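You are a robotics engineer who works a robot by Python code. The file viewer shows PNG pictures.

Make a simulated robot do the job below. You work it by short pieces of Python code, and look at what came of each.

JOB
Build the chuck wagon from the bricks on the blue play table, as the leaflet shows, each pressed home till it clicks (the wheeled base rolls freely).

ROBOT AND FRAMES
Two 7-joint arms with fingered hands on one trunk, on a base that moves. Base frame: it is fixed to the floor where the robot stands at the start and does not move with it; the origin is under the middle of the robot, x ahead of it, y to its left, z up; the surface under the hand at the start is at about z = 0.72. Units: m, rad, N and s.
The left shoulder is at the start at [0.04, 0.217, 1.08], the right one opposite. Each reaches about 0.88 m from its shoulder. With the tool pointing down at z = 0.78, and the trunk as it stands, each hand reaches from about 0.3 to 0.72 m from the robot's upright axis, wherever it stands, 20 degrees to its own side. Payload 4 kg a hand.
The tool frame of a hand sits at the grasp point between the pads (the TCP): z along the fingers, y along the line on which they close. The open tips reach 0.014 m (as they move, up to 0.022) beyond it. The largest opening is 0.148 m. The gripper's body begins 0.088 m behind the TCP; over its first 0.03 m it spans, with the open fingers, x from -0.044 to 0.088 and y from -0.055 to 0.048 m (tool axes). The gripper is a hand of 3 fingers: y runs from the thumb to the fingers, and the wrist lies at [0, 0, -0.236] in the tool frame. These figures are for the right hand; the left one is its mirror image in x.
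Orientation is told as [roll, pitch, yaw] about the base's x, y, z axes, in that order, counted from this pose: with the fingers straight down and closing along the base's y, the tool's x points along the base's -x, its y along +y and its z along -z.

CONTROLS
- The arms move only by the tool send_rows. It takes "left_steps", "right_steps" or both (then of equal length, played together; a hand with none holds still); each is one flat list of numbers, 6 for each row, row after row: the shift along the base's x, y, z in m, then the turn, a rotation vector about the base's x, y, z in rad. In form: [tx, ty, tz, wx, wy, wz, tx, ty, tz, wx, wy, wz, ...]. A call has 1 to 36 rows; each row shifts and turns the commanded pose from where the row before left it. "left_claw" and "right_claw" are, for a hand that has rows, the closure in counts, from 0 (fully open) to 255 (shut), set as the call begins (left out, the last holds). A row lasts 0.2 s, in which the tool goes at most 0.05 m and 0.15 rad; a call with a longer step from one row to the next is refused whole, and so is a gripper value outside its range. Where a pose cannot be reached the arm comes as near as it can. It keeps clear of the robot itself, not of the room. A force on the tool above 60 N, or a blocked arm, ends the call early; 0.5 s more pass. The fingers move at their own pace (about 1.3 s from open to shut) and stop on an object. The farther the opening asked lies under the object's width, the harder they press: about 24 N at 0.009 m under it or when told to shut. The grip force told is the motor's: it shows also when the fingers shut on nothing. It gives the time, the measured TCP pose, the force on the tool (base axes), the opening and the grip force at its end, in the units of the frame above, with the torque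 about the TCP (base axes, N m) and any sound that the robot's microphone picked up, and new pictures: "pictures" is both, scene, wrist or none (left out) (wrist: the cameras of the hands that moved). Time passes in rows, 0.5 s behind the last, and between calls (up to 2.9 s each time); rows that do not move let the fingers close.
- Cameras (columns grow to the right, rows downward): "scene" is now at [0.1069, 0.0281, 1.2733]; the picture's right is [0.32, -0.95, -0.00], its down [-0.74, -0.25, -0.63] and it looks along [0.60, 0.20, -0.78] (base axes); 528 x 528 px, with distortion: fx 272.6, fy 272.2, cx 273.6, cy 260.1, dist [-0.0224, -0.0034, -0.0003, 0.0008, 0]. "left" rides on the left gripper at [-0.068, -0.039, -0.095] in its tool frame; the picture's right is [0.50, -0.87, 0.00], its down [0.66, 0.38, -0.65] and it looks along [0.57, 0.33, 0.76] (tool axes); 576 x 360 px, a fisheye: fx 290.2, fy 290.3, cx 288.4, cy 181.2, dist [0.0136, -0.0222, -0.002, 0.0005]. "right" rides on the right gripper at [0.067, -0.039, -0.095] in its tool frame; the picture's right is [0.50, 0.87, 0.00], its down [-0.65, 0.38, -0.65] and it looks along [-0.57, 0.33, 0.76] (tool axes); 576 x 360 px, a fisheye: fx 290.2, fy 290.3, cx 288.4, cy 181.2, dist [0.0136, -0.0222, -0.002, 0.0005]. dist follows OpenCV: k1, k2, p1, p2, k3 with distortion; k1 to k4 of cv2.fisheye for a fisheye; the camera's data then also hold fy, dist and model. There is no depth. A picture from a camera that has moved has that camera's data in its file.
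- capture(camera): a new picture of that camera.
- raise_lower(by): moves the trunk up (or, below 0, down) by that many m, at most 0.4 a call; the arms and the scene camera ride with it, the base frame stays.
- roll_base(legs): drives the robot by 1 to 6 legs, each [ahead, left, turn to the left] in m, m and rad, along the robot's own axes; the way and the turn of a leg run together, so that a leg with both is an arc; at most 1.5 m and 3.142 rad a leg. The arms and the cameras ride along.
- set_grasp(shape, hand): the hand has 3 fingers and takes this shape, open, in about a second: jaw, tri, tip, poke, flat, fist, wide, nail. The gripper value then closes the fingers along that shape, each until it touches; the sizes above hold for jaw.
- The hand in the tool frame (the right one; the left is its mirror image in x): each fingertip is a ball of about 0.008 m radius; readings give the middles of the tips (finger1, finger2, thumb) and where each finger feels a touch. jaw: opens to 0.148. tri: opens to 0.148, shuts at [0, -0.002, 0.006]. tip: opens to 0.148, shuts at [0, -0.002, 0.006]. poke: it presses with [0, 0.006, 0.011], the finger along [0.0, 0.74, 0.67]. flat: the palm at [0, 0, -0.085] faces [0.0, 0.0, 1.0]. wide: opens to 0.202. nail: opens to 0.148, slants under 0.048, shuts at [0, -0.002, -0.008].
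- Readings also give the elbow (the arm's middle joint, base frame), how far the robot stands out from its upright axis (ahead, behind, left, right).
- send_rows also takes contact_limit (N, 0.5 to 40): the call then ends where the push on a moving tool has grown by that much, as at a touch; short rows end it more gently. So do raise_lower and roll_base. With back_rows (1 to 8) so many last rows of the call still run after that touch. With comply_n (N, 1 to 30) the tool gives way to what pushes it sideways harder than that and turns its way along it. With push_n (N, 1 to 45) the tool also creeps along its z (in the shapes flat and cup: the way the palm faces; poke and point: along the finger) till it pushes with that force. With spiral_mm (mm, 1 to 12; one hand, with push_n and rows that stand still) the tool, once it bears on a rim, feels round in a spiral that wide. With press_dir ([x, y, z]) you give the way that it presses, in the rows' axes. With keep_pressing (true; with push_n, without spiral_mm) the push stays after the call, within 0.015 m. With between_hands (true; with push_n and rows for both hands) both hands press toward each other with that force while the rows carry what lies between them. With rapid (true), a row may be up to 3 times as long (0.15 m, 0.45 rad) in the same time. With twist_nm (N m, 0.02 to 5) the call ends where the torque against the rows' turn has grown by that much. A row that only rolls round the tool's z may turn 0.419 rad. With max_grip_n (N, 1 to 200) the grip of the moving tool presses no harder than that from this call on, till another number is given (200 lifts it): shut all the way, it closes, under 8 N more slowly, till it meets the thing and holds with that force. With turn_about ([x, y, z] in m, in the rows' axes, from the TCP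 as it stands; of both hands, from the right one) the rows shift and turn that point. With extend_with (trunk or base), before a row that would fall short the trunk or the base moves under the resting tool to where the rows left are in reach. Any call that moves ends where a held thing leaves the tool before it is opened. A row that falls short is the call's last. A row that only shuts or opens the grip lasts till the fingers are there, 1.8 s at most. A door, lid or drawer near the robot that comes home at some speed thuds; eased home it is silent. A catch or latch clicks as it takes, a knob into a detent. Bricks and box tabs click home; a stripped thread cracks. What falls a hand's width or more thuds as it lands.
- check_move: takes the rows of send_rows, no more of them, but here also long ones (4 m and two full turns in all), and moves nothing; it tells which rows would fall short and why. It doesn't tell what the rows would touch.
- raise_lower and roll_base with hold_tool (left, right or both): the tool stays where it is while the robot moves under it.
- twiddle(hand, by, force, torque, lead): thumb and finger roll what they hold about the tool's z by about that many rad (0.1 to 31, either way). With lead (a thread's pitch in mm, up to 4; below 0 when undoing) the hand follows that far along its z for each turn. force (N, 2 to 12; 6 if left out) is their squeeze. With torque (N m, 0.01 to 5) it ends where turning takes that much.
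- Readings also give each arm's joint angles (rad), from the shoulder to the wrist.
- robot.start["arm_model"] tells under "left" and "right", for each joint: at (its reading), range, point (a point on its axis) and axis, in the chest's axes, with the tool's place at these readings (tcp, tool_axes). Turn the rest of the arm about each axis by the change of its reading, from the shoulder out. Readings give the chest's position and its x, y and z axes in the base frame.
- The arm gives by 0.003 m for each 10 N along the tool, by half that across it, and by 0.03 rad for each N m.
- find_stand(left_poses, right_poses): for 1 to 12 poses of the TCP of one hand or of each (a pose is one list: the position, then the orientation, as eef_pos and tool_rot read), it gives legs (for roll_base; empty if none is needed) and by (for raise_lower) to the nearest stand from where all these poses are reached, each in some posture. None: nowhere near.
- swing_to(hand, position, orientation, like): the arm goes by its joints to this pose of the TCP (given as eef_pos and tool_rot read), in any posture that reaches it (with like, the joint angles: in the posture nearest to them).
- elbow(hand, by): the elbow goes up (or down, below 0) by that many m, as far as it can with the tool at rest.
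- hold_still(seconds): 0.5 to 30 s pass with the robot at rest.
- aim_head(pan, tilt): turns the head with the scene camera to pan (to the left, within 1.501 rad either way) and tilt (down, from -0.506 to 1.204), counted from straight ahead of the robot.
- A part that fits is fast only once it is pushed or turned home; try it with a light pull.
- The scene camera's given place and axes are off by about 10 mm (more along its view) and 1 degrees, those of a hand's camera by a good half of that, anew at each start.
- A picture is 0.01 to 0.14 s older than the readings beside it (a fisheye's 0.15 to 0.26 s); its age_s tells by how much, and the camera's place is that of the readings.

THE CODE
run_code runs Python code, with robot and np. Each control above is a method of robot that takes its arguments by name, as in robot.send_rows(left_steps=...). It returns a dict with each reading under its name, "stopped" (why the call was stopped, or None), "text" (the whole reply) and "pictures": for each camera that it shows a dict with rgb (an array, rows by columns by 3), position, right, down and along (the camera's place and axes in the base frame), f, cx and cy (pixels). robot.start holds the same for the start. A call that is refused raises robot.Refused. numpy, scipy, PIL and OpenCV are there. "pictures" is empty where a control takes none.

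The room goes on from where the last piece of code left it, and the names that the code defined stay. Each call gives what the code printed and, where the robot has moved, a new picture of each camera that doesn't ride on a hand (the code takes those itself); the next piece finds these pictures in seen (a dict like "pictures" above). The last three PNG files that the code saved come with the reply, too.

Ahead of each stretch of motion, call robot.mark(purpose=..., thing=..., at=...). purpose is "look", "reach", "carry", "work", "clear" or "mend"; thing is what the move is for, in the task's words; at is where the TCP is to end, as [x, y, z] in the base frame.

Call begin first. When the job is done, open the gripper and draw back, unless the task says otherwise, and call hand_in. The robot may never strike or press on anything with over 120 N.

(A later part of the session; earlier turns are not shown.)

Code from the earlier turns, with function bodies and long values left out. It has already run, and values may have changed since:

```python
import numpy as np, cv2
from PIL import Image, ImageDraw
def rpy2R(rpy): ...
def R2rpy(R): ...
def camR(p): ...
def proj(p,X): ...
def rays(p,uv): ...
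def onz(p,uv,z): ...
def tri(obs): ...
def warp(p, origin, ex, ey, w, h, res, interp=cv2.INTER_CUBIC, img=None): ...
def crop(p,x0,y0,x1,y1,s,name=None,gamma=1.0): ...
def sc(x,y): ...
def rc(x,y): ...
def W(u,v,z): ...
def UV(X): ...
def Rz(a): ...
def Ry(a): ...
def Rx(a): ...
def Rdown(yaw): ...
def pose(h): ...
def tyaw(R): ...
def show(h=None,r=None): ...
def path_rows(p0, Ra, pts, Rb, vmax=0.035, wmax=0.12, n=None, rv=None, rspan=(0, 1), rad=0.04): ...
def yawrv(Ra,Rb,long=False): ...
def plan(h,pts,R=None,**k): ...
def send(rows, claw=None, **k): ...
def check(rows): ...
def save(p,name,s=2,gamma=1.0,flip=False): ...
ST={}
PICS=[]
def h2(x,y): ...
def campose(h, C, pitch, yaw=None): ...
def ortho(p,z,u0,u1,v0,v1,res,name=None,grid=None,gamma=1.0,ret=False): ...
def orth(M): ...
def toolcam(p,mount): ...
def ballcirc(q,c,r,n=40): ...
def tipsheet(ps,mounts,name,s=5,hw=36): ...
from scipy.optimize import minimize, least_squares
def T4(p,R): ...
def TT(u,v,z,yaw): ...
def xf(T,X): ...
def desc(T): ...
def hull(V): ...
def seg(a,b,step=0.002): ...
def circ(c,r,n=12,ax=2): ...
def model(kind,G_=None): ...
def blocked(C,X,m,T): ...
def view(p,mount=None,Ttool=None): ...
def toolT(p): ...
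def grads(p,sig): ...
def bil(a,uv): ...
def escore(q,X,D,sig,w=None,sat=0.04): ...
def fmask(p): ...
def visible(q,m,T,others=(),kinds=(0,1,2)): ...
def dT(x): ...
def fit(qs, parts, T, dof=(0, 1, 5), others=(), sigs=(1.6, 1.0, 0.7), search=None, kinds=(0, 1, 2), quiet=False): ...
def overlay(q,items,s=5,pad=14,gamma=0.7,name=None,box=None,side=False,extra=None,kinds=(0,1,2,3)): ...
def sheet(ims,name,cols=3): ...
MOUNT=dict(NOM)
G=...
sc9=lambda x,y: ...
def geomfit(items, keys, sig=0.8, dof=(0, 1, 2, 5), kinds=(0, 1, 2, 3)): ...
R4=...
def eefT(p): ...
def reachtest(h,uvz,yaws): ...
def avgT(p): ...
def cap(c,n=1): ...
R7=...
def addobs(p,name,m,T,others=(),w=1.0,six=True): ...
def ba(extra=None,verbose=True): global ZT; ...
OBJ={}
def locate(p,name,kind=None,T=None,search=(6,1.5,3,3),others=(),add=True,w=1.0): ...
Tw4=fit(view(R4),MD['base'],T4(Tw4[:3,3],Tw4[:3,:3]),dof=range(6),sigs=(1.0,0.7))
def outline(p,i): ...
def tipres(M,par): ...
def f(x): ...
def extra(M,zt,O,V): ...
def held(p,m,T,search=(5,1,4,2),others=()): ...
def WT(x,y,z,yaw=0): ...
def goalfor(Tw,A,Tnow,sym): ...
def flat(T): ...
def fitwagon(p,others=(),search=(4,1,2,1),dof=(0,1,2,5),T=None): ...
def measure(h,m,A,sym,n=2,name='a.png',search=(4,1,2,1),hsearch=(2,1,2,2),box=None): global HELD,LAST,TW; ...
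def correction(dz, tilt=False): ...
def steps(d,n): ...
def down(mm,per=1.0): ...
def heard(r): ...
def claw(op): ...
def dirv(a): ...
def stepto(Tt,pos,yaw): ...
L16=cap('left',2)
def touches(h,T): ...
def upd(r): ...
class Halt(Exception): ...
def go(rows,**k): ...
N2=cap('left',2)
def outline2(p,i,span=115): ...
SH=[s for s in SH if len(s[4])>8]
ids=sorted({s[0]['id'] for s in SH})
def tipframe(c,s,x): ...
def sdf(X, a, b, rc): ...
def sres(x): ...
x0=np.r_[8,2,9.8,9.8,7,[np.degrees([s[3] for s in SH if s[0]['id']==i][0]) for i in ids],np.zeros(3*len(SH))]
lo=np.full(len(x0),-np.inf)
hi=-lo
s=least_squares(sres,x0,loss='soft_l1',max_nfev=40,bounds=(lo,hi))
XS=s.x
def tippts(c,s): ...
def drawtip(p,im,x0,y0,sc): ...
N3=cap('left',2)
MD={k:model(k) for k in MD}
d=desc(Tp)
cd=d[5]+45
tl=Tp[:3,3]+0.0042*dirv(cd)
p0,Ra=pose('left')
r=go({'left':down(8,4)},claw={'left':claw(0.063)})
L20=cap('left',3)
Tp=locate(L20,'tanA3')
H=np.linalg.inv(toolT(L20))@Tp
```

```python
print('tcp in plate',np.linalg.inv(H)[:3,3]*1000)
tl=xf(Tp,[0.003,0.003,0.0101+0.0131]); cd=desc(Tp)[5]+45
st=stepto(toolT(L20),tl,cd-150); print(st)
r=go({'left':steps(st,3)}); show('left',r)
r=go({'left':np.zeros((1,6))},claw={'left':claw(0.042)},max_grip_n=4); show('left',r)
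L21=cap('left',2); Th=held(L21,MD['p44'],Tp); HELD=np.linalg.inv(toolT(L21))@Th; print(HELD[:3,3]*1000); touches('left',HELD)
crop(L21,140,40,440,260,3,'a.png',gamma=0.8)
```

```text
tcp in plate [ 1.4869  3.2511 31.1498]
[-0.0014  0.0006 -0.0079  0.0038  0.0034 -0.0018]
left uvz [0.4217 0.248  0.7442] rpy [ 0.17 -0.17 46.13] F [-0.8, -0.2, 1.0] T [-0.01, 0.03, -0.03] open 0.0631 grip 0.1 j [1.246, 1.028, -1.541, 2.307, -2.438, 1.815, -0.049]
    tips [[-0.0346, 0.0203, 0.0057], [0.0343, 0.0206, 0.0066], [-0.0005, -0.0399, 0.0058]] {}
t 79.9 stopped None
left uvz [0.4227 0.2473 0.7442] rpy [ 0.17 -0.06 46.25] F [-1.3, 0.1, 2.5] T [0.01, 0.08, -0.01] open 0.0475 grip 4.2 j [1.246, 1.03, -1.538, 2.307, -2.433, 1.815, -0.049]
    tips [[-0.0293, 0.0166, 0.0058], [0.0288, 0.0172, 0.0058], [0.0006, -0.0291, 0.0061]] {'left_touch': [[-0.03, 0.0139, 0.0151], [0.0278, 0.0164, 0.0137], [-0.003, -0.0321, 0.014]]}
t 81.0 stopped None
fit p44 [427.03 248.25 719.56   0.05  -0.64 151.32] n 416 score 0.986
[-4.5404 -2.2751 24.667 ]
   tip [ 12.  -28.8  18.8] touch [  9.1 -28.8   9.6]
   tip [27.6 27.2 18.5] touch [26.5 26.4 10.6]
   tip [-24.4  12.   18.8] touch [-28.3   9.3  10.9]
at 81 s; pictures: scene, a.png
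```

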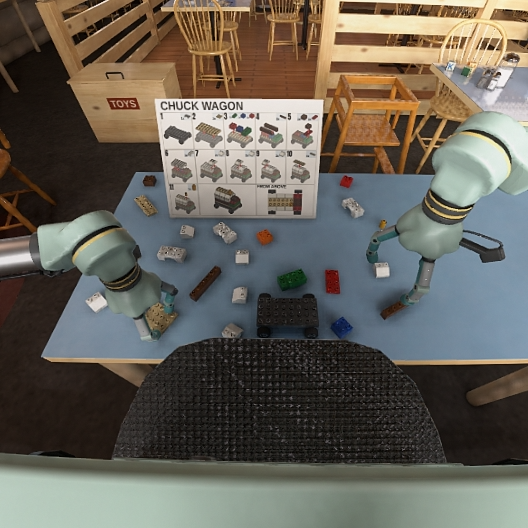

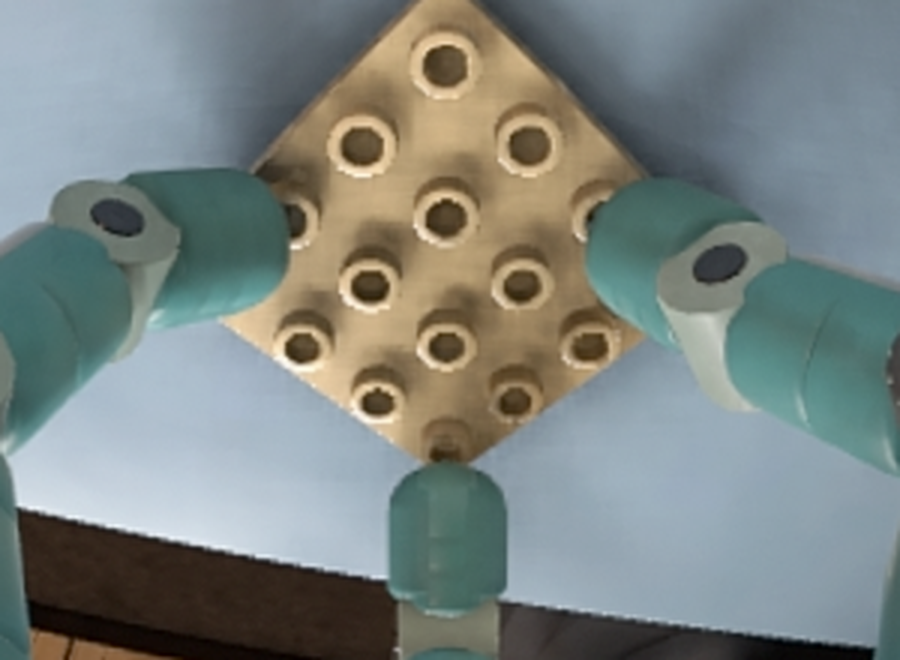

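```python
r=go({'left':down(1.8,0.9)},claw={'left':claw(0.061)}); show('left',r)
L22=cap('left',1); Th=held(L22,MD['p44'],Th); H=np.linalg.inv(toolT(L22))@Th; print(H[:3,3]*1000,np.linalg.inv(H)[:3,3]*1000)
r=go({'left':np.zeros((1,6))},claw={'left':claw(0.042)},max_grip_n=4); show('left',r)
L23=cap('left',2); Th=held(L23,MD['p44'],Th); HELD=np.linalg.inv(toolT(L23))@Th; print(HELD[:3,3]*1000); touches('left',HELD)
```

```text
left uvz [0.4228 0.2479 0.7428] rpy [ 0.17 -0.06 46.25] F [-0.1, 0.2, 1.0] T [-0.01, -0.04, -0.02] open 0.0623 grip 0.1 j [1.241, 1.028, -1.541, 2.306, -2.438, 1.812, -0.047]
    tips [[-0.0333, 0.0183, 0.006], [0.0324, 0.0185, 0.0065], [0.0, -0.039, 0.0054]] {}
t 82.1 stopped None
fit p44 [427.95 248.58 719.82  -0.12  -0.29 151.3 ] n 476 score 1.017
[-4.5581 -2.7006 21.81  ] [ 3.8652  3.6904 21.7988]
left uvz [0.4207 0.2493 0.7428] rpy [ 0.06  0.06 46.31] F [-1.5, 0.5, 6.2] T [-0.09, 0.04, -0.03] open 0.0512 grip 4.2 j [1.243, 1.031, -1.539, 2.304, -2.433, 1.81, -0.051]
    tips [[-0.0284, 0.0171, 0.0059], [0.0282, 0.0154, 0.0053], [0.0, -0.0329, 0.0051]] {'left_touch': [[-0.0303, 0.0121, 0.0134], [0.0271, 0.0162, 0.0134], [-0.0013, -0.031, 0.0122]]}
t 83.2 stopped None
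fit p44 [427.82 249.26 719.63  -0.14  -0.34 151.36] n 421 score 0.980
[-4.9034 -3.5703 22.6488]
   tip [ 13.9 -28.1  16.6] touch [  8.6 -28.6   9.2]
   tip [27.  27.  17.2] touch [27.5 25.8  9.1]
   tip [-27.   12.3  17.7] touch [-25.5  10.6  10.6]
at 83 s; pictures: scene
```

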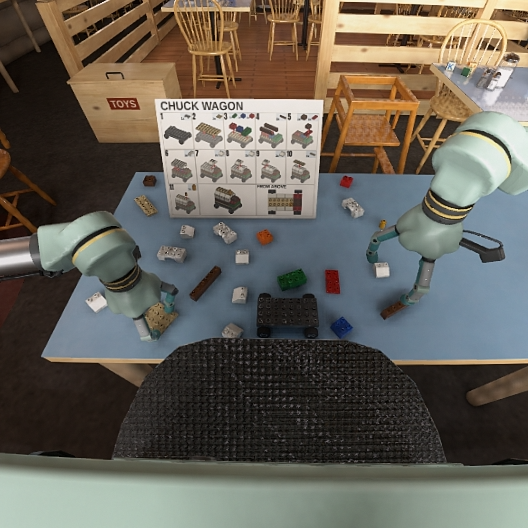

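```python
robot.mark(purpose='carry',thing='first tan 4x4 plate',at=W(0.44,0.0,0.775).tolist())
r=send({'left':np.array([[0,0,z*1e-3,0,0,0] for z in (0.5,0.5,0.5,0.5,1,2,3)])}); show('left',r)
L24=cap('left',2); t=held(L24,MD['p44'],toolT(L24)@HELD,search=(6,1,2,2)); H=np.linalg.inv(toolT(L24))@t; print(H[:3,3]*1000); touches('left',H)
crop(L24,140,10,440,260,3,'a.png',gamma=0.8)
```

```text
left uvz [0.4232 0.2488 0.7495] rpy [ 0.17 -0.06 46.31] F [-0.5, -0.1, 0.1] T [0.02, -0.02, 0.03] open 0.05 grip 3.8 j [1.258, 1.033, -1.534, 2.313, -2.424, 1.826, -0.054]
    tips [[-0.0284, 0.0171, 0.0059], [0.0283, 0.0162, 0.0062], [-0.0005, -0.0335, 0.0058]] {'left_touch': [[-0.0297, 0.0134, 0.0148], [0.0273, 0.015, 0.0141], [-0.0045, -0.0338, 0.0141]]}
t 85.0 stopped None
fit p44 [430.45 248.89 724.79  -0.46  -0.81 150.8 ] n 421 score 0.994
[-5.3361 -4.5339 23.84  ]
   tip [ 15.4 -27.9  17.6] touch [ 11.3 -28.1   8.7]
   tip [28.8 27.2 17.4] touch [27.2 26.6  9.5]
   tip [-26.6  11.9  18.5] touch [-28.    8.1  10.2]
at 85 s; pictures: scene, a.png
```

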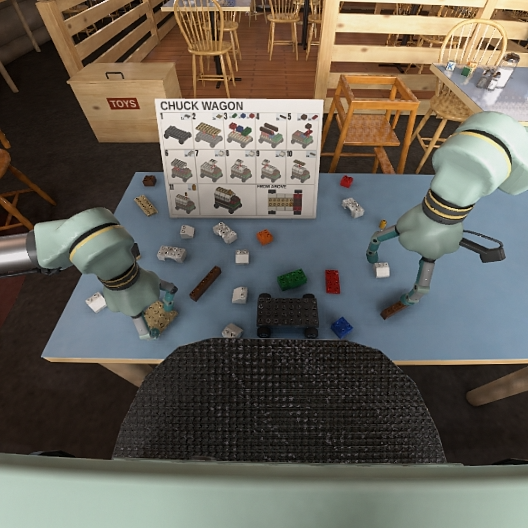

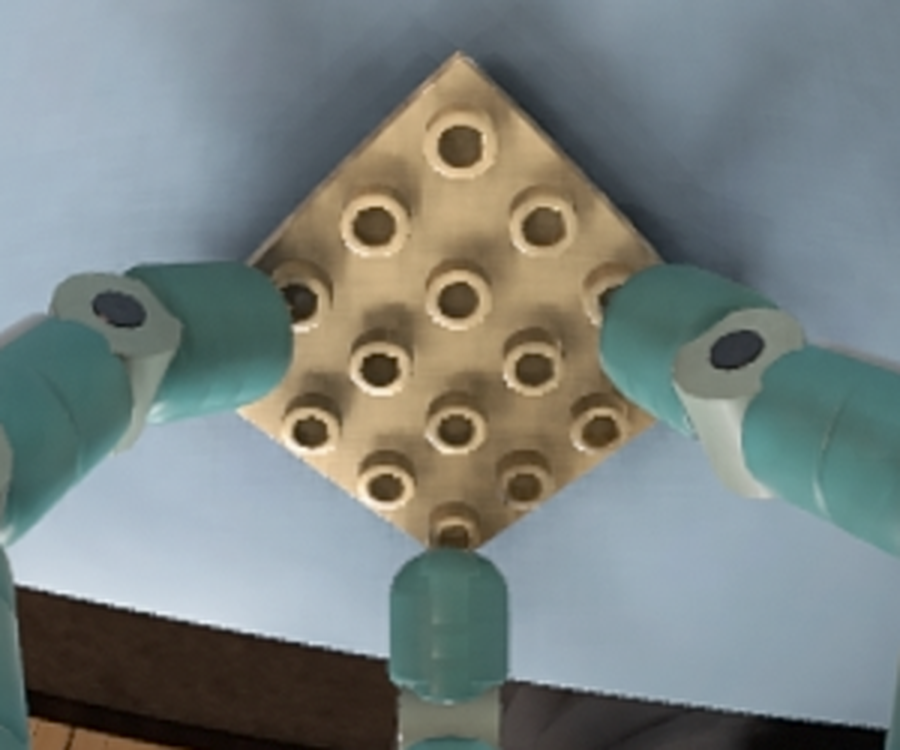

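```python
L25=cap('left',2); Th=held(L25,MD['p44'],t,search=(2,1,2,2)); HELD=np.linalg.inv(toolT(L25))@Th; print(HELD[:3,3]*1000)
if abs(HELD[2,3]-H[2,3])<0.0007 and np.linalg.norm(HELD[:2,3]-H[:2,3])<0.0012:
    TW=OBJ['wagon'][1]; A=WT(2,2,0); Tg=goalfor(TW,A,Th,90); Tt=toolT(L25); Hf=np.linalg.inv(Tt)@flat(Th)
    Tn=T4([0,0,0.011],np.eye(3))@Tg@np.linalg.inv(Hf); p0=Tt[:3,3]; zc=Tn[2,3]+0.002
    rows={'left':path_rows(p0,Tt[:3,:3],[np.r_[p0[:2],zc]+W(0,-0.01,0),Tn[:3,3]],Tn[:3,:3],vmax=0.03,rad=0.03)}
    print(len(rows['left']),tyaw(Tn[:3,:3]))
    if check(rows):
        robot.mark(purpose='carry',thing='first tan 4x4 plate',at=(Tn[:3,3]-[0,0,0.011]).tolist())
        r=go(rows); show('left',r)
        measure('left',MD['p44'],A,90)
```

```text
fit p44 [430.47 248.89 724.82  -0.45  -0.77 150.8 ] n 421 score 0.988
[-5.3517 -4.5448 23.8123]
11 75.60722363439822
{'left': 'every row is in reach'}
left uvz [ 0.4342 -0.0061  0.7866] rpy [ 0.06  0.11 75.76] F [-0.4, 0.2, 0.2] T [-0.01, -0.04, -0.02] open 0.05 grip 4.1 j [1.302, 0.255, -1.447, 2.072, -2.531, 2.161, 0.782]
    tips [[-0.0284, 0.0171, 0.0059], [0.0283, 0.0162, 0.0062], [-0.0005, -0.0335, 0.0058]] {'left_touch': [[-0.0301, 0.0135, 0.0153], [0.0278, 0.014, 0.0145], [-0.0039, -0.0349, 0.0141]]}
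t 87.6 stopped None
fit p44 [ 439.91   -3.64  761.89   -0.18   -0.47 -179.59] n 422 score 0.819
fit base [439.73 -35.91 749.7    0.     0.   -88.49] n 387 score 0.772
off from seat (wagon axes) mm [-0.26  1.03 12.19] deg [-0.47  0.19 -1.1 ] held [-5.34 -4.78 24.01]
at 88 s; pictures: scene, a.png
```

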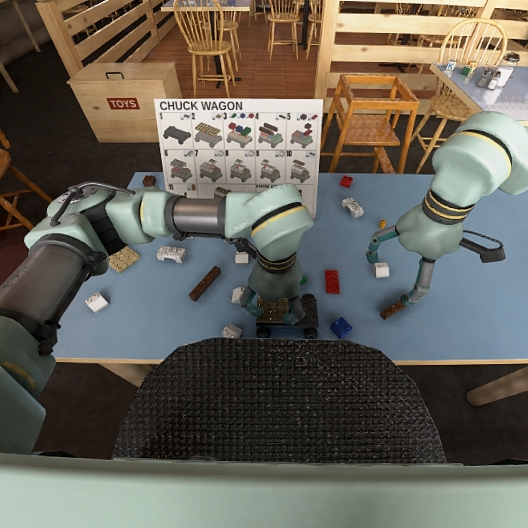

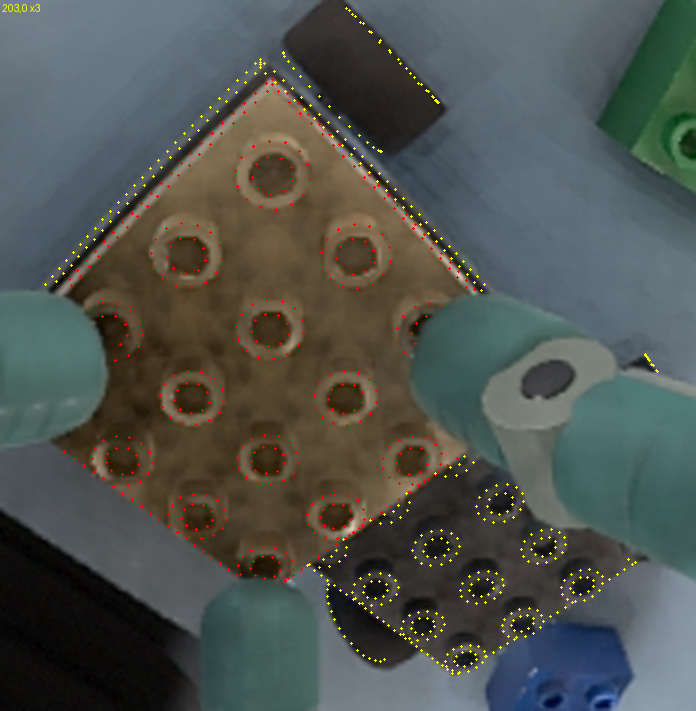

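```python
p=LAST['p']; q=view(p); oth=[(MD['p44'],LAST['Th'])]
t=fit(q,MD['base'],TW,dof=(0,1,2,5),others=oth,kinds=(1,2),sigs=(0.9,0.7))
for hd in (0.005,0.006,0.007,0.009,0.011):
    g=dict(G); g['hd']=hd; m=model('base',g); print(hd,end=' ')
    t1=fit(q,m,t,dof=(0,1,2,5),others=oth,sigs=(0.7,)); fit([view(R4)],m,Tw4@dT([0,0,0,0,0,0]),dof=range(6),sigs=(1.5,0.7),search=(6,1.5,0,1))
sheet([overlay(q,[(MD['p44'],LAST['Th']),(MD['base'],t)],s=5,gamma=0.5,box=(200,0,380,110),side=True),crop(R7,350,140,470,260,6,gamma=0.5)],'a.png',cols=1)
```

```text
fit base [440.68 -35.21 750.54   0.     0.   -89.12] n 235 score 0.685
0.005 fit base [439.75 -36.27 749.34   0.     0.   -88.73] n 383 score 0.791
fit base [ 659.13 -146.31  751.07    0.09   -0.12  -90.69] n 854 score 0.828
0.006 fit base [440.06 -36.32 749.31   0.     0.   -89.1 ] n 386 score 0.760
fit base [ 659.13 -146.31  751.08    0.05   -0.11  -90.68] n 856 score 0.827
0.007 fit base [440.56 -35.58 750.19   0.     0.   -89.15] n 386 score 0.727
fit base [ 659.12 -146.32  751.08    0.09   -0.13  -90.69] n 855 score 0.829
0.009 fit base [440.47 -35.75 750.02   0.     0.   -89.13] n 389 score 0.745
fit base [ 659.14 -146.3   751.06    0.1    -0.11  -90.67] n 853 score 0.839
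0.011 fit base [440.39 -35.86 749.9    0.     0.   -89.1 ] n 391 score 0.750
fit base [ 659.16 -146.27  751.02    0.08   -0.08  -90.67] n 856 score 0.829
at 88 s; pictures: a.png
```

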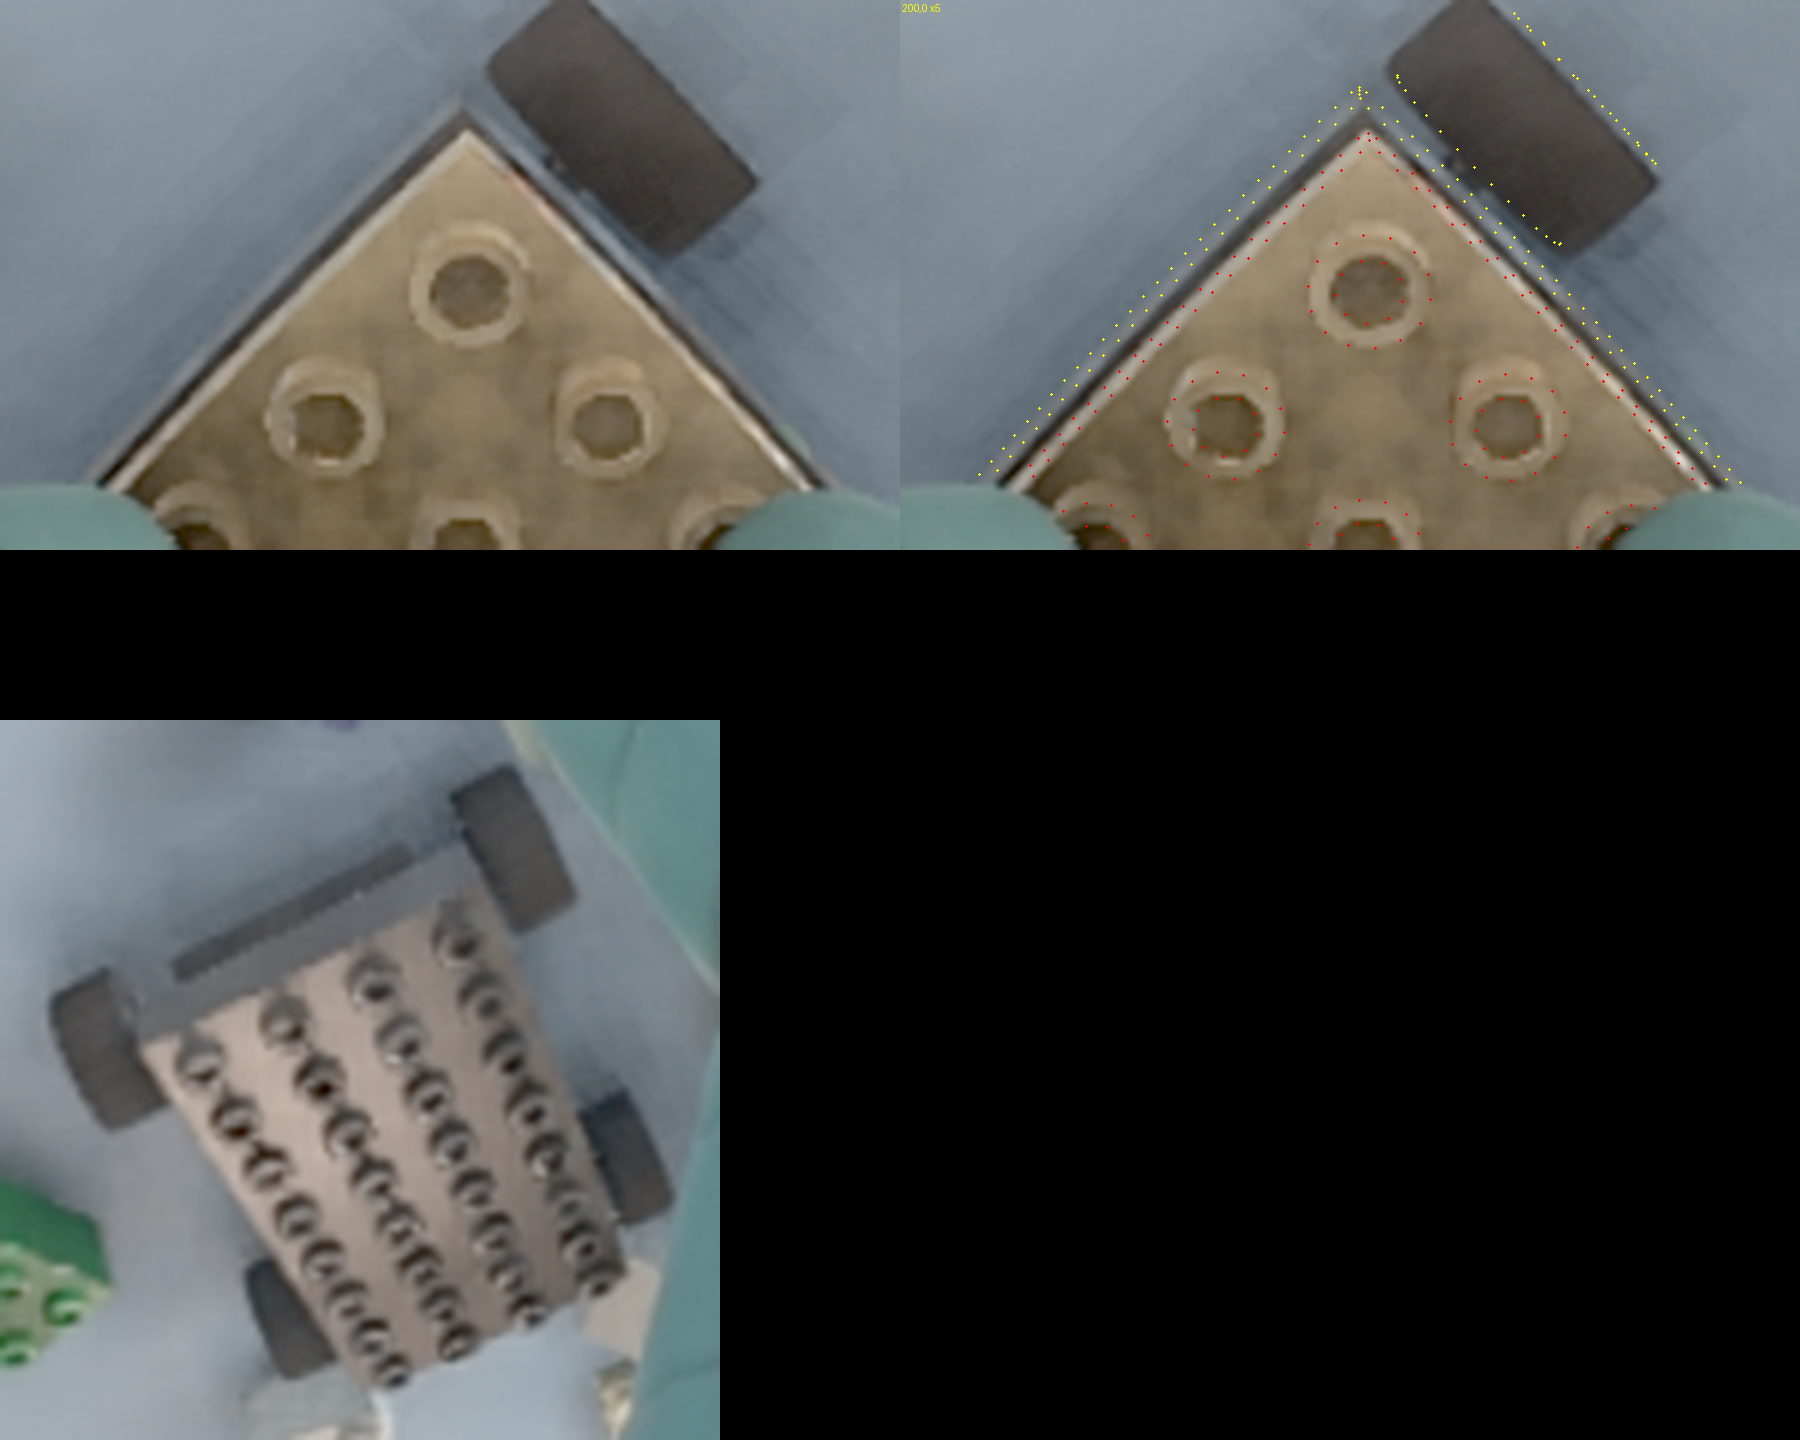

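```python
TW=TT(0.4402,-0.0359,0.7499,-89.15); LAST['Tg']=goalfor(TW,A,LAST['Th'],90)
c=correction(0.006); print(c)
robot.mark(purpose='work',thing='first tan 4x4 plate',at=(LAST['Tt'][:3,3]-[0,0,0.012]).tolist())
r=send({'left':np.r_[steps(c,2),down(8,0.8)]},contact_limit=4); show('left',r); heard(r)
measure('left',MD['p44'],A,90,name=None,search=(1,0.5,0.5,0.5))
```

```text
[-0.0001 -0.0003 -0.006   0.      0.      0.0076]
STOPPED stopped in row 7 (left hand): the force on the tool changed by as much as was asked; the commanded pose now lies on the row's line, as far along as the tool got
left uvz [ 0.434  -0.0063  0.7796] rpy [-0.    0.23 75.87] F [-0.6, 1.0, 1.3] T [-0.01, -0.06, -0.01] open 0.05 grip 4.3 j [1.288, 0.255, -1.457, 2.066, -2.541, 2.145, 0.785]
    tips [[-0.0284, 0.0171, 0.0059], [0.0283, 0.0162, 0.0062], [-0.0005, -0.0335, 0.0058]] {'left_touch': [[-0.0295, 0.0134, 0.0153], [0.0279, 0.015, 0.0143], [-0.0041, -0.0338, 0.0139]]}
t 89.5 stopped stopped in row 7 (left hand): the force on the tool changed by as much as was asked; the commanded pose now lies on the row's line, as far along as the tool got
   >> stopped in row 7 (left hand): the force on the tool changed by as much as was asked; the commanded pose now lies on the row's line, as far along as the tool got
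fit p44 [ 440.26   -3.35  755.28    0.04    0.07 -179.46] n 418 score 0.771
fit base [439.63 -33.44 749.81   0.     0.   -89.82] n 408 score 0.717
off from seat (wagon axes) mm [1.91 0.73 5.47] deg [ 0.07 -0.04  0.36] held [-5.27 -4.82 23.83]
at 90 s; pictures: scene
```

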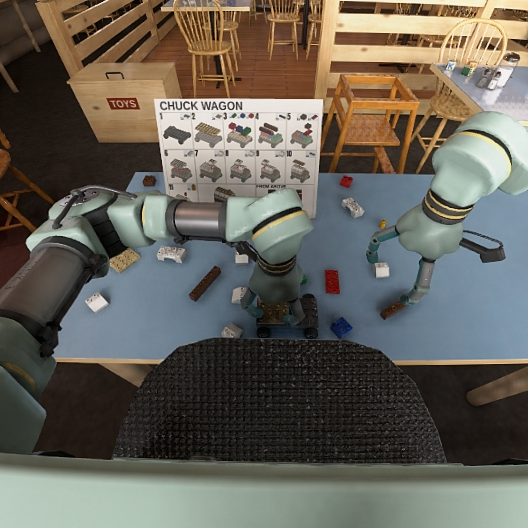

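```python
p2=LAST['p']; q2=view(p2); oth2=[(MD['p44'],LAST['Th'])]
t2=fit(q2,MD['base'],TW,dof=(0,1,2,5),others=oth2,kinds=(1,2),sigs=(0.9,0.7))
print(desc(toolT(p)),desc(toolT(p2)))
sheet([overlay(q2,[(MD['p44'],LAST['Th']),(MD['base'],TW)],s=4,gamma=0.45,box=(190,10,440,250))],'a.png',cols=1)
```

```text
fit base [439.78 -32.5  750.7    0.     0.   -89.57] n 266 score 0.704
[ 434.04   -7.62  785.92  179.86   -0.09 -104.19] [ 434.34   -7.21  779.13  179.95   -0.2  -104.14]
at 90 s; pictures: a.png
```

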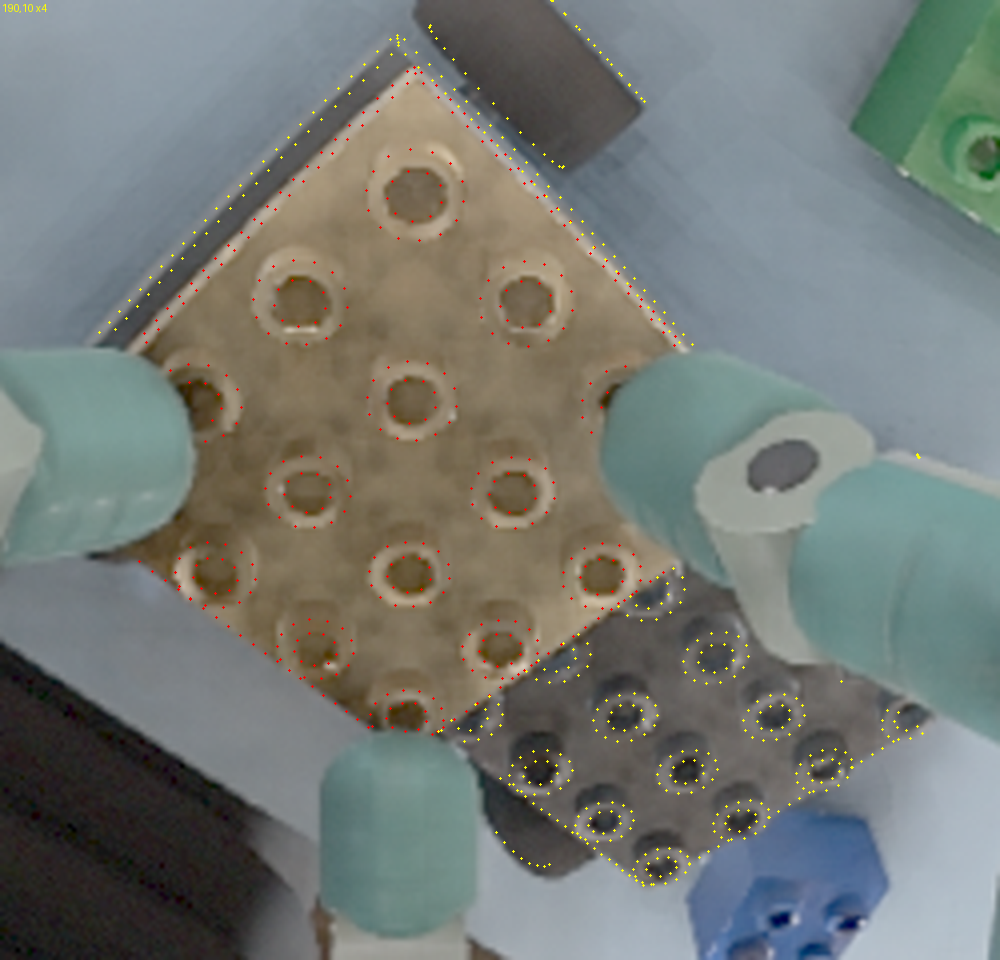

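```python
R8=cap('right',3); L26=cap('left',2)
for pp in (R7,R8): fit(view(pp,Ttool=toolT(R7)),MD['base'],OBJ['wagon'][1],others=[] if pp is R7 else [(MD['p44'],LAST['Th'])],search=(3,1,0,1),sigs=(1.0,0.7),kinds=(0,1,2,3))
t3=fit(view(L26),MD['base'],TW,dof=(0,1,2,5),others=oth2,sigs=(0.9,0.7))
sheet([crop(pp,350,140,480,260,5,gamma=0.6) for pp in (R7,R8)],'a.png')
```

```text
fit base [440.7  -35.28 750.96   0.     0.   -89.45] n 1100 score 0.676
fit base [440.6  -28.64 750.96   0.     0.   -89.6 ] n 582 score 0.567
fit base [439.62 -33.46 749.78   0.     0.   -89.84] n 409 score 0.703
at 90 s; pictures: a.png
```

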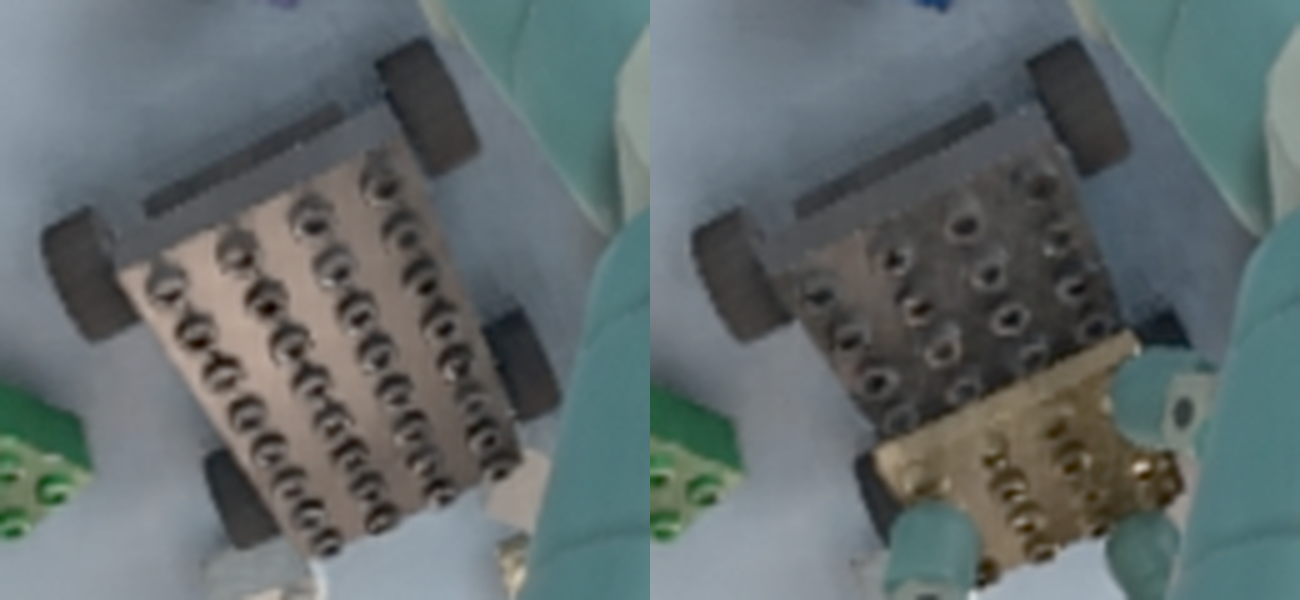

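```python
ref=[('green',),('blue',)]
c=correction(0.0064); c[5]*=0.7; print(c)
r=go({'left':np.r_[[np.r_[c[:2]*0.3,c[2],0,0,0]],[np.r_[c[:2]*0.7,0,c[3:]]]]}); show('left',r)
measure('left',MD['p44'],A,90,name=None,search=(1,0.5,0.5,0.5)); print(desc(LAST['Tt']))
```

```text
[-0.0012  0.0017  0.0009  0.      0.     -0.0044]
left uvz [ 0.4327 -0.0052  0.7803] rpy [-0.    0.23 75.87] F [-0.3, 0.3, 0.7] T [0.0, 0.02, 0.0] open 0.0499 grip 3.8 j [1.29, 0.262, -1.457, 2.073, -2.539, 2.149, 0.787]
    tips [[-0.0282, 0.0166, 0.0063], [0.0283, 0.0162, 0.0062], [-0.0005, -0.0335, 0.0058]] {'left_touch': [[-0.0296, 0.013, 0.015], [0.0283, 0.0138, 0.0138], [-0.0033, -0.0347, 0.0136]]}
t 90.5 stopped None
fit p44 [ 439.51   -2.27  755.73    0.06   -0.37 -179.16] n 422 score 0.835
fit base [439.22 -35.07 748.78   0.     0.   -89.43] n 419 score 0.817
off from seat (wagon axes) mm [-0.8   0.62  6.95] deg [-0.37 -0.06  0.27] held [-5.05 -4.95 24.16]
[ 433.52   -5.88  779.91  179.93   -0.21 -104.15]
at 90 s; pictures: scene
```

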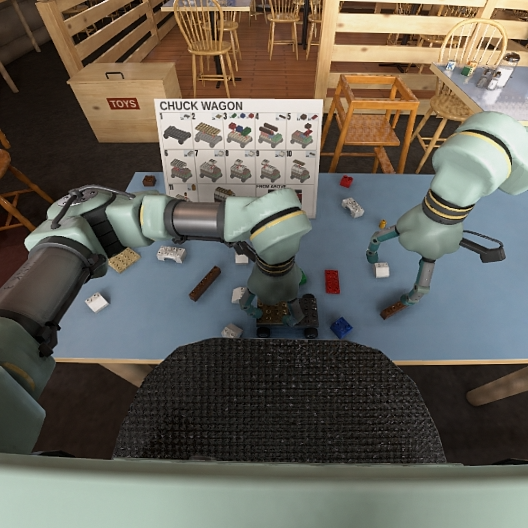

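```python
rows=np.r_[[np.r_[W(-0.0007,0,-0.0008),0,0,-0.003]],down(8,0.8)]
r=send({'left':rows},contact_limit=10); show('left',r); heard(r)
measure('left',MD['p44'],A,90,name=None,search=(1,0.5,0.5,0.5)); print(desc(LAST['Tt']))
```

```text
STOPPED stopped in row 10 (left hand): the force on the tool changed by as much as was asked; the commanded pose now lies on the row's line, as far along as the tool got
left uvz [ 0.4335 -0.004   0.7795] rpy [-0.29  0.17 75.64] F [-0.7, -0.7, 2.0] T [-0.03, -0.08, -0.02] open 0.049 grip 3.9 j [1.29, 0.26, -1.464, 2.079, -2.546, 2.145, 0.792]
    tips [[-0.0277, 0.0159, 0.0062], [0.0271, 0.0164, 0.0059], [-0.0003, -0.0305, 0.0042]] {'left_touch': [[-0.0276, 0.0138, 0.014], [0.0278, 0.0131, 0.0145], [-0.0026, -0.0325, 0.0139]]}
t 92.9 stopped stopped in row 10 (left hand): the force on the tool changed by as much as was asked; the commanded pose now lies on the row's line, as far along as the tool got
   >> stopped in row 10 (left hand): the force on the tool changed by as much as was asked; the commanded pose now lies on the row's line, as far along as the tool got
fit p44 [ 440.08   -2.94  754.43   -0.03   -0.73 -179.56] n 412 score 0.776
fit base [439.5  -37.1  748.31   0.     0.   -90.11] n 400 score 0.677
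off from seat (wagon axes) mm [-2.16  0.51  6.12] deg [-0.73  0.03  0.56] held [-4.37 -5.96 24.25]
[ 433.12   -5.61  778.67 -179.71   -0.14 -104.32]
at 93 s; pictures: scene
```

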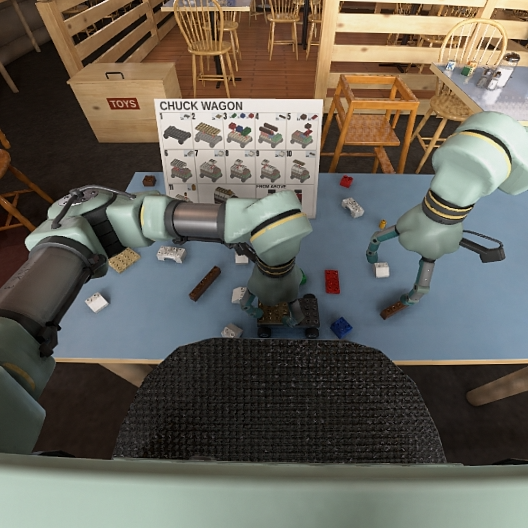

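```python
import matplotlib
```

```text
Traceback (most recent call last):
  File "code54", line 2, in <module>
    import matplotlib
ModuleNotFoundError: No module named 'matplotlib'
at 93 s; pictures: none, as the robot has not moved
```

```python
R9=cap('right',3)
def shift(a,b,box):
    x0,y0,x1,y1=box; A_=cv2.cvtColor(a['rgb'],cv2.COLOR_RGB2GRAY).astype(np.float32); B_=cv2.cvtColor(b['rgb'],cv2.COLOR_RGB2GRAY).astype(np.float32)
    w=np.array([[1,0,x0],[0,1,y0]],np.float32); _,w=cv2.findTransformECC(A_[y0:y1,x0:x1],B_,w,cv2.MOTION_TRANSLATION,(3,100,1e-5),None,1); return (w[:,2]-[x0,y0]).round(2)
for pp in (R8,R9): print('wheelR',shift(R7,pp,(422,143,448,172)),'wheelL',shift(R7,pp,(354,176,374,210)),'green',shift(R7,pp,(305,200,372,250)))
ps=[x for x in PICS if x['cam']=='left' and x['id']>=p['id']]; ims=[]
for pp in ps:
    if pp is L26: continue
    qq=view(pp); T=fit(qq,MD['p44'],toolT(pp)@HELD,dof=range(6),sigs=(1.3,0.9,0.7),quiet=True); T=goalfor(TW,np.eye(4),T,360) if False else min([T@T4([0,0,0],Rz(a)) for a in (0,90,180,270)],key=lambda t:-t[:3,0]@TW[:3,0])
    row=[]
    for o,ex,ey in [([-0.0378,0.030,0],[0,-1,0],[1,0,0]),([-0.030,0.0378,0],[1,0,0],[0,-1,0])]:
        a=warp(qq,xf(T,o),T[:3,:3]@ex,T[:3,:3]@ey,300,100,0.0001); a=(255*(a/255.)**0.6).astype(np.uint8); a=np.ascontiguousarray(a)
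        for k in range(0,100,10): cv2.line(a,(0,k),(14 if k!=60 else 40,k),(255,0,0),1)
        row.append(a)
    ims.append(np.hstack(row))
Image.fromarray(np.vstack(ims)).resize((900,150*len(ims))).save('a.png')
```

```text
wheelR [0.41 0.29] wheelL [0.1  0.12] green [0.32 0.41]
wheelR [ 0.19 -0.54] wheelL [-0.5  -0.85] green [0.33 0.43]
at 93 s; pictures: a.png
```

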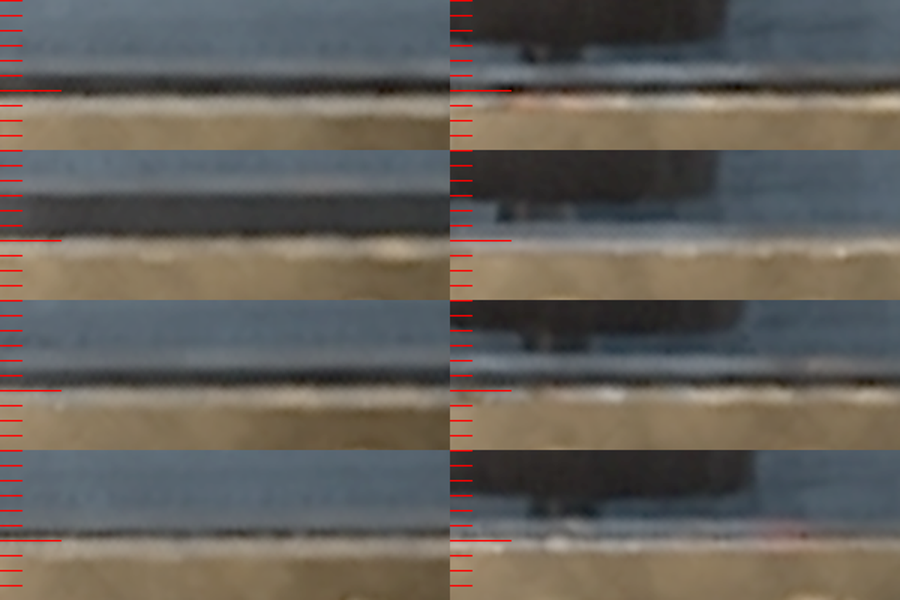

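```python
p4=LAST['p']; q4=view(p4); Th=LAST['Th']
Tpl=min([Th@T4([0,0,0],Rz(a)) for a in (0,90,180,270)],key=lambda t:-t[:3,0]@TW[:3,0])
for z0 in (3,4.5):
    t=fit(q4,MD['base'],Tpl@dT([32.2,-0.6,-z0,0,0,0]),dof=(2,3,4,5),others=[(MD['p44'],Th)],kinds=(1,2),sigs=(1.0,0.7),quiet=True); print((np.linalg.inv(t)@Tpl)[:3,3]*1000,desc(t),desc(Tpl))
q9=view(R9)
tw=fit(q9,MD['base'],TT(.4407,-.036,.751,-89.5),others=[(MD['p44'],Th)],sigs=(0.9,0.7),kinds=(0,1,2,3))
for dz in (0,2,4,6):
    t=fit(q9,MD['p44'],tw@dT([-32,0,dz,0,0,0]),dof=(1,2),sigs=(0.8,0.7),quiet=True); ok=visible(q9,MD['p44'],t); print((np.linalg.inv(tw)@t)[:3,3]*1000,escore(q9,xf(t,MD['p44']['X'][ok]),MD['p44']['D'][ok]@t[:3,:3].T,0.7)/ok.sum())
overlay(q9,[(MD['p44'],t),(MD['base'],tw)],s=6,gamma=0.6,box=(360,165,470,260),side=True,name='a.png')
```

```text
[-32.1979   0.8338   4.2543] [439.67 -35.14 750.14  -0.18   0.07 -89.22] [440.08  -2.94 754.43  -0.73   0.03 -89.56]
[-32.1972   0.8337   4.2632] [439.67 -35.14 750.14  -0.18   0.06 -89.22] [440.08  -2.94 754.43  -0.73   0.03 -89.56]
fit base [439.76 -39.66 751.     0.     0.   -89.02] n 668 score 0.370
[-32.      -0.336    0.1655] 0.3184219848012518
[-32.       0.7815   4.784 ] 0.4577389412697433
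[-32.       0.7792   4.7794] 0.4577395801719845
[-32.       0.7837   4.782 ] 0.45773817842027154
at 93 s; pictures: a.png
```

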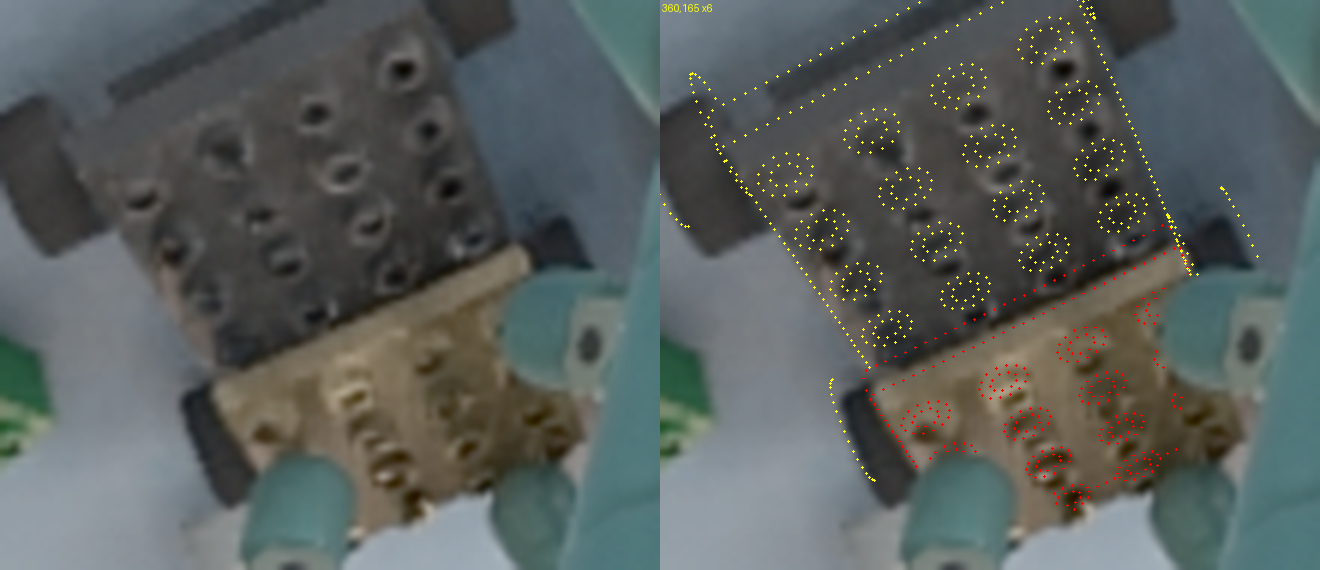

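```python
rows=np.r_[[np.r_[W(-0.0009,0,0.0),0,0,0.004]],np.zeros((1,6)),down(16,1.0)]
r=send({'left':rows},contact_limit=25); show('left',r); heard(r)
def strips(pp,T,name='a.png'):
    qq=view(pp); row=[]
    for o,ex,ey in [([-0.0378,0.030,0],[0,-1,0],[1,0,0]),([-0.030,0.0378,0],[1,0,0],[0,-1,0])]:
        a=warp(qq,xf(T,o),T[:3,:3]@ex,T[:3,:3]@ey,300,100,0.0001); a=np.ascontiguousarray((255*(a/255.)**0.6).astype(np.uint8))
        for k in range(0,100,10): cv2.line(a,(0,k),(14 if k!=60 else 40,k),(255,0,0),1)
        row.append(a)
    Image.fromarray(np.hstack(row)).resize((900,150)).save(name)
def plateA():
    global HELD,Tpl,L
    L=cap('left',2); Th=held(L,MD['p44'],toolT(L)@HELD,search=(4,1,2,2)); HELD=np.linalg.inv(toolT(L))@Th; print('held',HELD[:3,3]*1000)
    Tpl=min([Th@T4([0,0,0],Rz(a)) for a in (0,90,180,270)],key=lambda t:-t[:3,0]@TW[:3,0]); strips(L,Tpl)
    for z0 in (0,4.5):
        t=fit(view(L),MD['base'],Tpl@dT([32,0,-z0,0,0,0]),dof=(1,2,5),others=[(MD['p44'],Th)],kinds=(1,2),sigs=(1.3,0.7)); print((np.linalg.inv(t)@Tpl)[:3,3]*1000)
plateA()
```

```text
STOPPED stopped in row 16 (left hand): the force on the tool changed by as much as was asked; the commanded pose now lies on the row's line, as far along as the tool got
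left uvz [ 0.4303 -0.0054  0.7787] rpy [-0.52  0.17 75.53] F [-0.6, 0.2, 1.9] T [-0.02, -0.14, -0.04] open 0.0494 grip 3.7 j [1.29, 0.26, -1.468, 2.082, -2.546, 2.136, 0.798]
    tips [[-0.0279, 0.0152, 0.0052], [0.0268, 0.0157, 0.0044], [-0.0003, -0.0305, 0.0042]] {'left_touch': [[-0.0264, 0.0139, 0.0144], [0.0277, 0.0133, 0.0144], [-0.0038, -0.0323, 0.0145]]}
t 96.7 stopped stopped in row 16 (left hand): the force on the tool changed by as much as was asked; the commanded pose now lies on the row's line, as far along as the tool got
   >> stopped in row 16 (left hand): the force on the tool changed by as much as was asked; the commanded pose now lies on the row's line, as far along as the tool got
fit p44 [ 439.14   -3.66  754.52   -0.95   -1.29 -179.58] n 411 score 0.771
held [-4.3633 -5.8621 23.632 ]
fit base [439.63 -35.6  751.08  -1.31   0.93 -90.37] n 274 score 0.700
[-31.9924  -0.7617   2.9011]
fit base [439.63 -35.6  751.08  -1.31   0.93 -90.37] n 274 score 0.700
[-31.9937  -0.7614   2.8996]
at 97 s; pictures: scene, a.png
```

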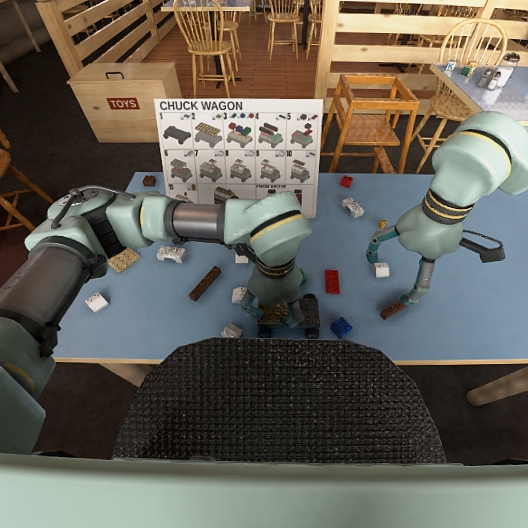

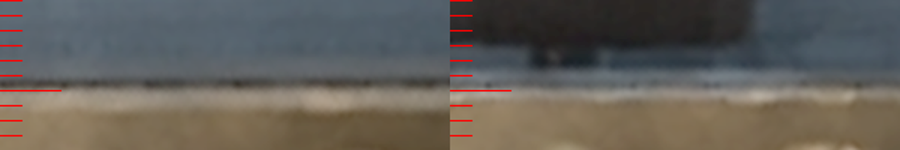

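```python
r=send({'left':np.zeros((3,6))},push_n=40,spiral_mm=2); show('left',r); heard(r); print({k:v for k,v in r.items() if k not in robot.start and k!='text'})
plateA()
```

```text
STOPPED stopped in row 3 (left hand): the held thing left the tool; the commanded pose is now the measured one
left uvz [ 0.4339 -0.0021  0.7793] rpy [ 0.11 -0.06 75.93] F [0.4, 0.2, 2.0] T [-0.03, 0.03, 0.04] open 0.043 grip 3.9 j [1.299, 0.264, -1.471, 2.07, -2.527, 2.129, 0.796]
    tips [[-0.0227, 0.0133, 0.0048], [0.0231, 0.0132, 0.0047], [-0.0006, -0.0277, 0.0045]] {'left_touch': [[-0.0228, 0.0109, 0.0136], [0.0201, 0.015, 0.0139], [0.0002, -0.0287, 0.0142]], 'the left tool went since the first touch': [0.0019, 0.0027, 0.0005]}
t 104.2 stopped stopped in row 3 (left hand): the held thing left the tool; the commanded pose is now the measured one
   >> the left tool went since the first touch: [0.0019, 0.0027, 0.0005]
   >> stopped in row 3 (left hand): the held thing left the tool; the commanded pose is now the measured one
{'left_mean force': [-0.29, -0.09, 4.34], 'left_touch': [[-0.0228, 0.0109, 0.0136], [0.0201, 0.015, 0.0139], [0.0002, -0.0287, 0.0142]], 'right_mean force': [0.06, -0.1, 0.03], "left joints allow a turn about the tool's z of": [4.189, -2.443], 'the left tool went since the first touch': [0.0019, 0.0027, 0.0005], 'stopped in row 3 (left hand)': 'the held thing left the tool; the commanded pose is now the measured one'}
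fit p44 [ 440.27   -6.73  754.75   -0.73   -1.17 -175.79] n 377 score 0.742
held [ 1.5987 -6.9503 24.052 ]
fit base [442.78 -38.59 751.13  -1.18   0.72 -86.13] n 263 score 0.690
[-31.9983  -0.421    3.2047]
fit base [442.78 -38.59 751.13  -1.18   0.72 -86.13] n 263 score 0.690
[-31.9982  -0.4242   3.2065]
at 104 s; pictures: scene, a.png
```

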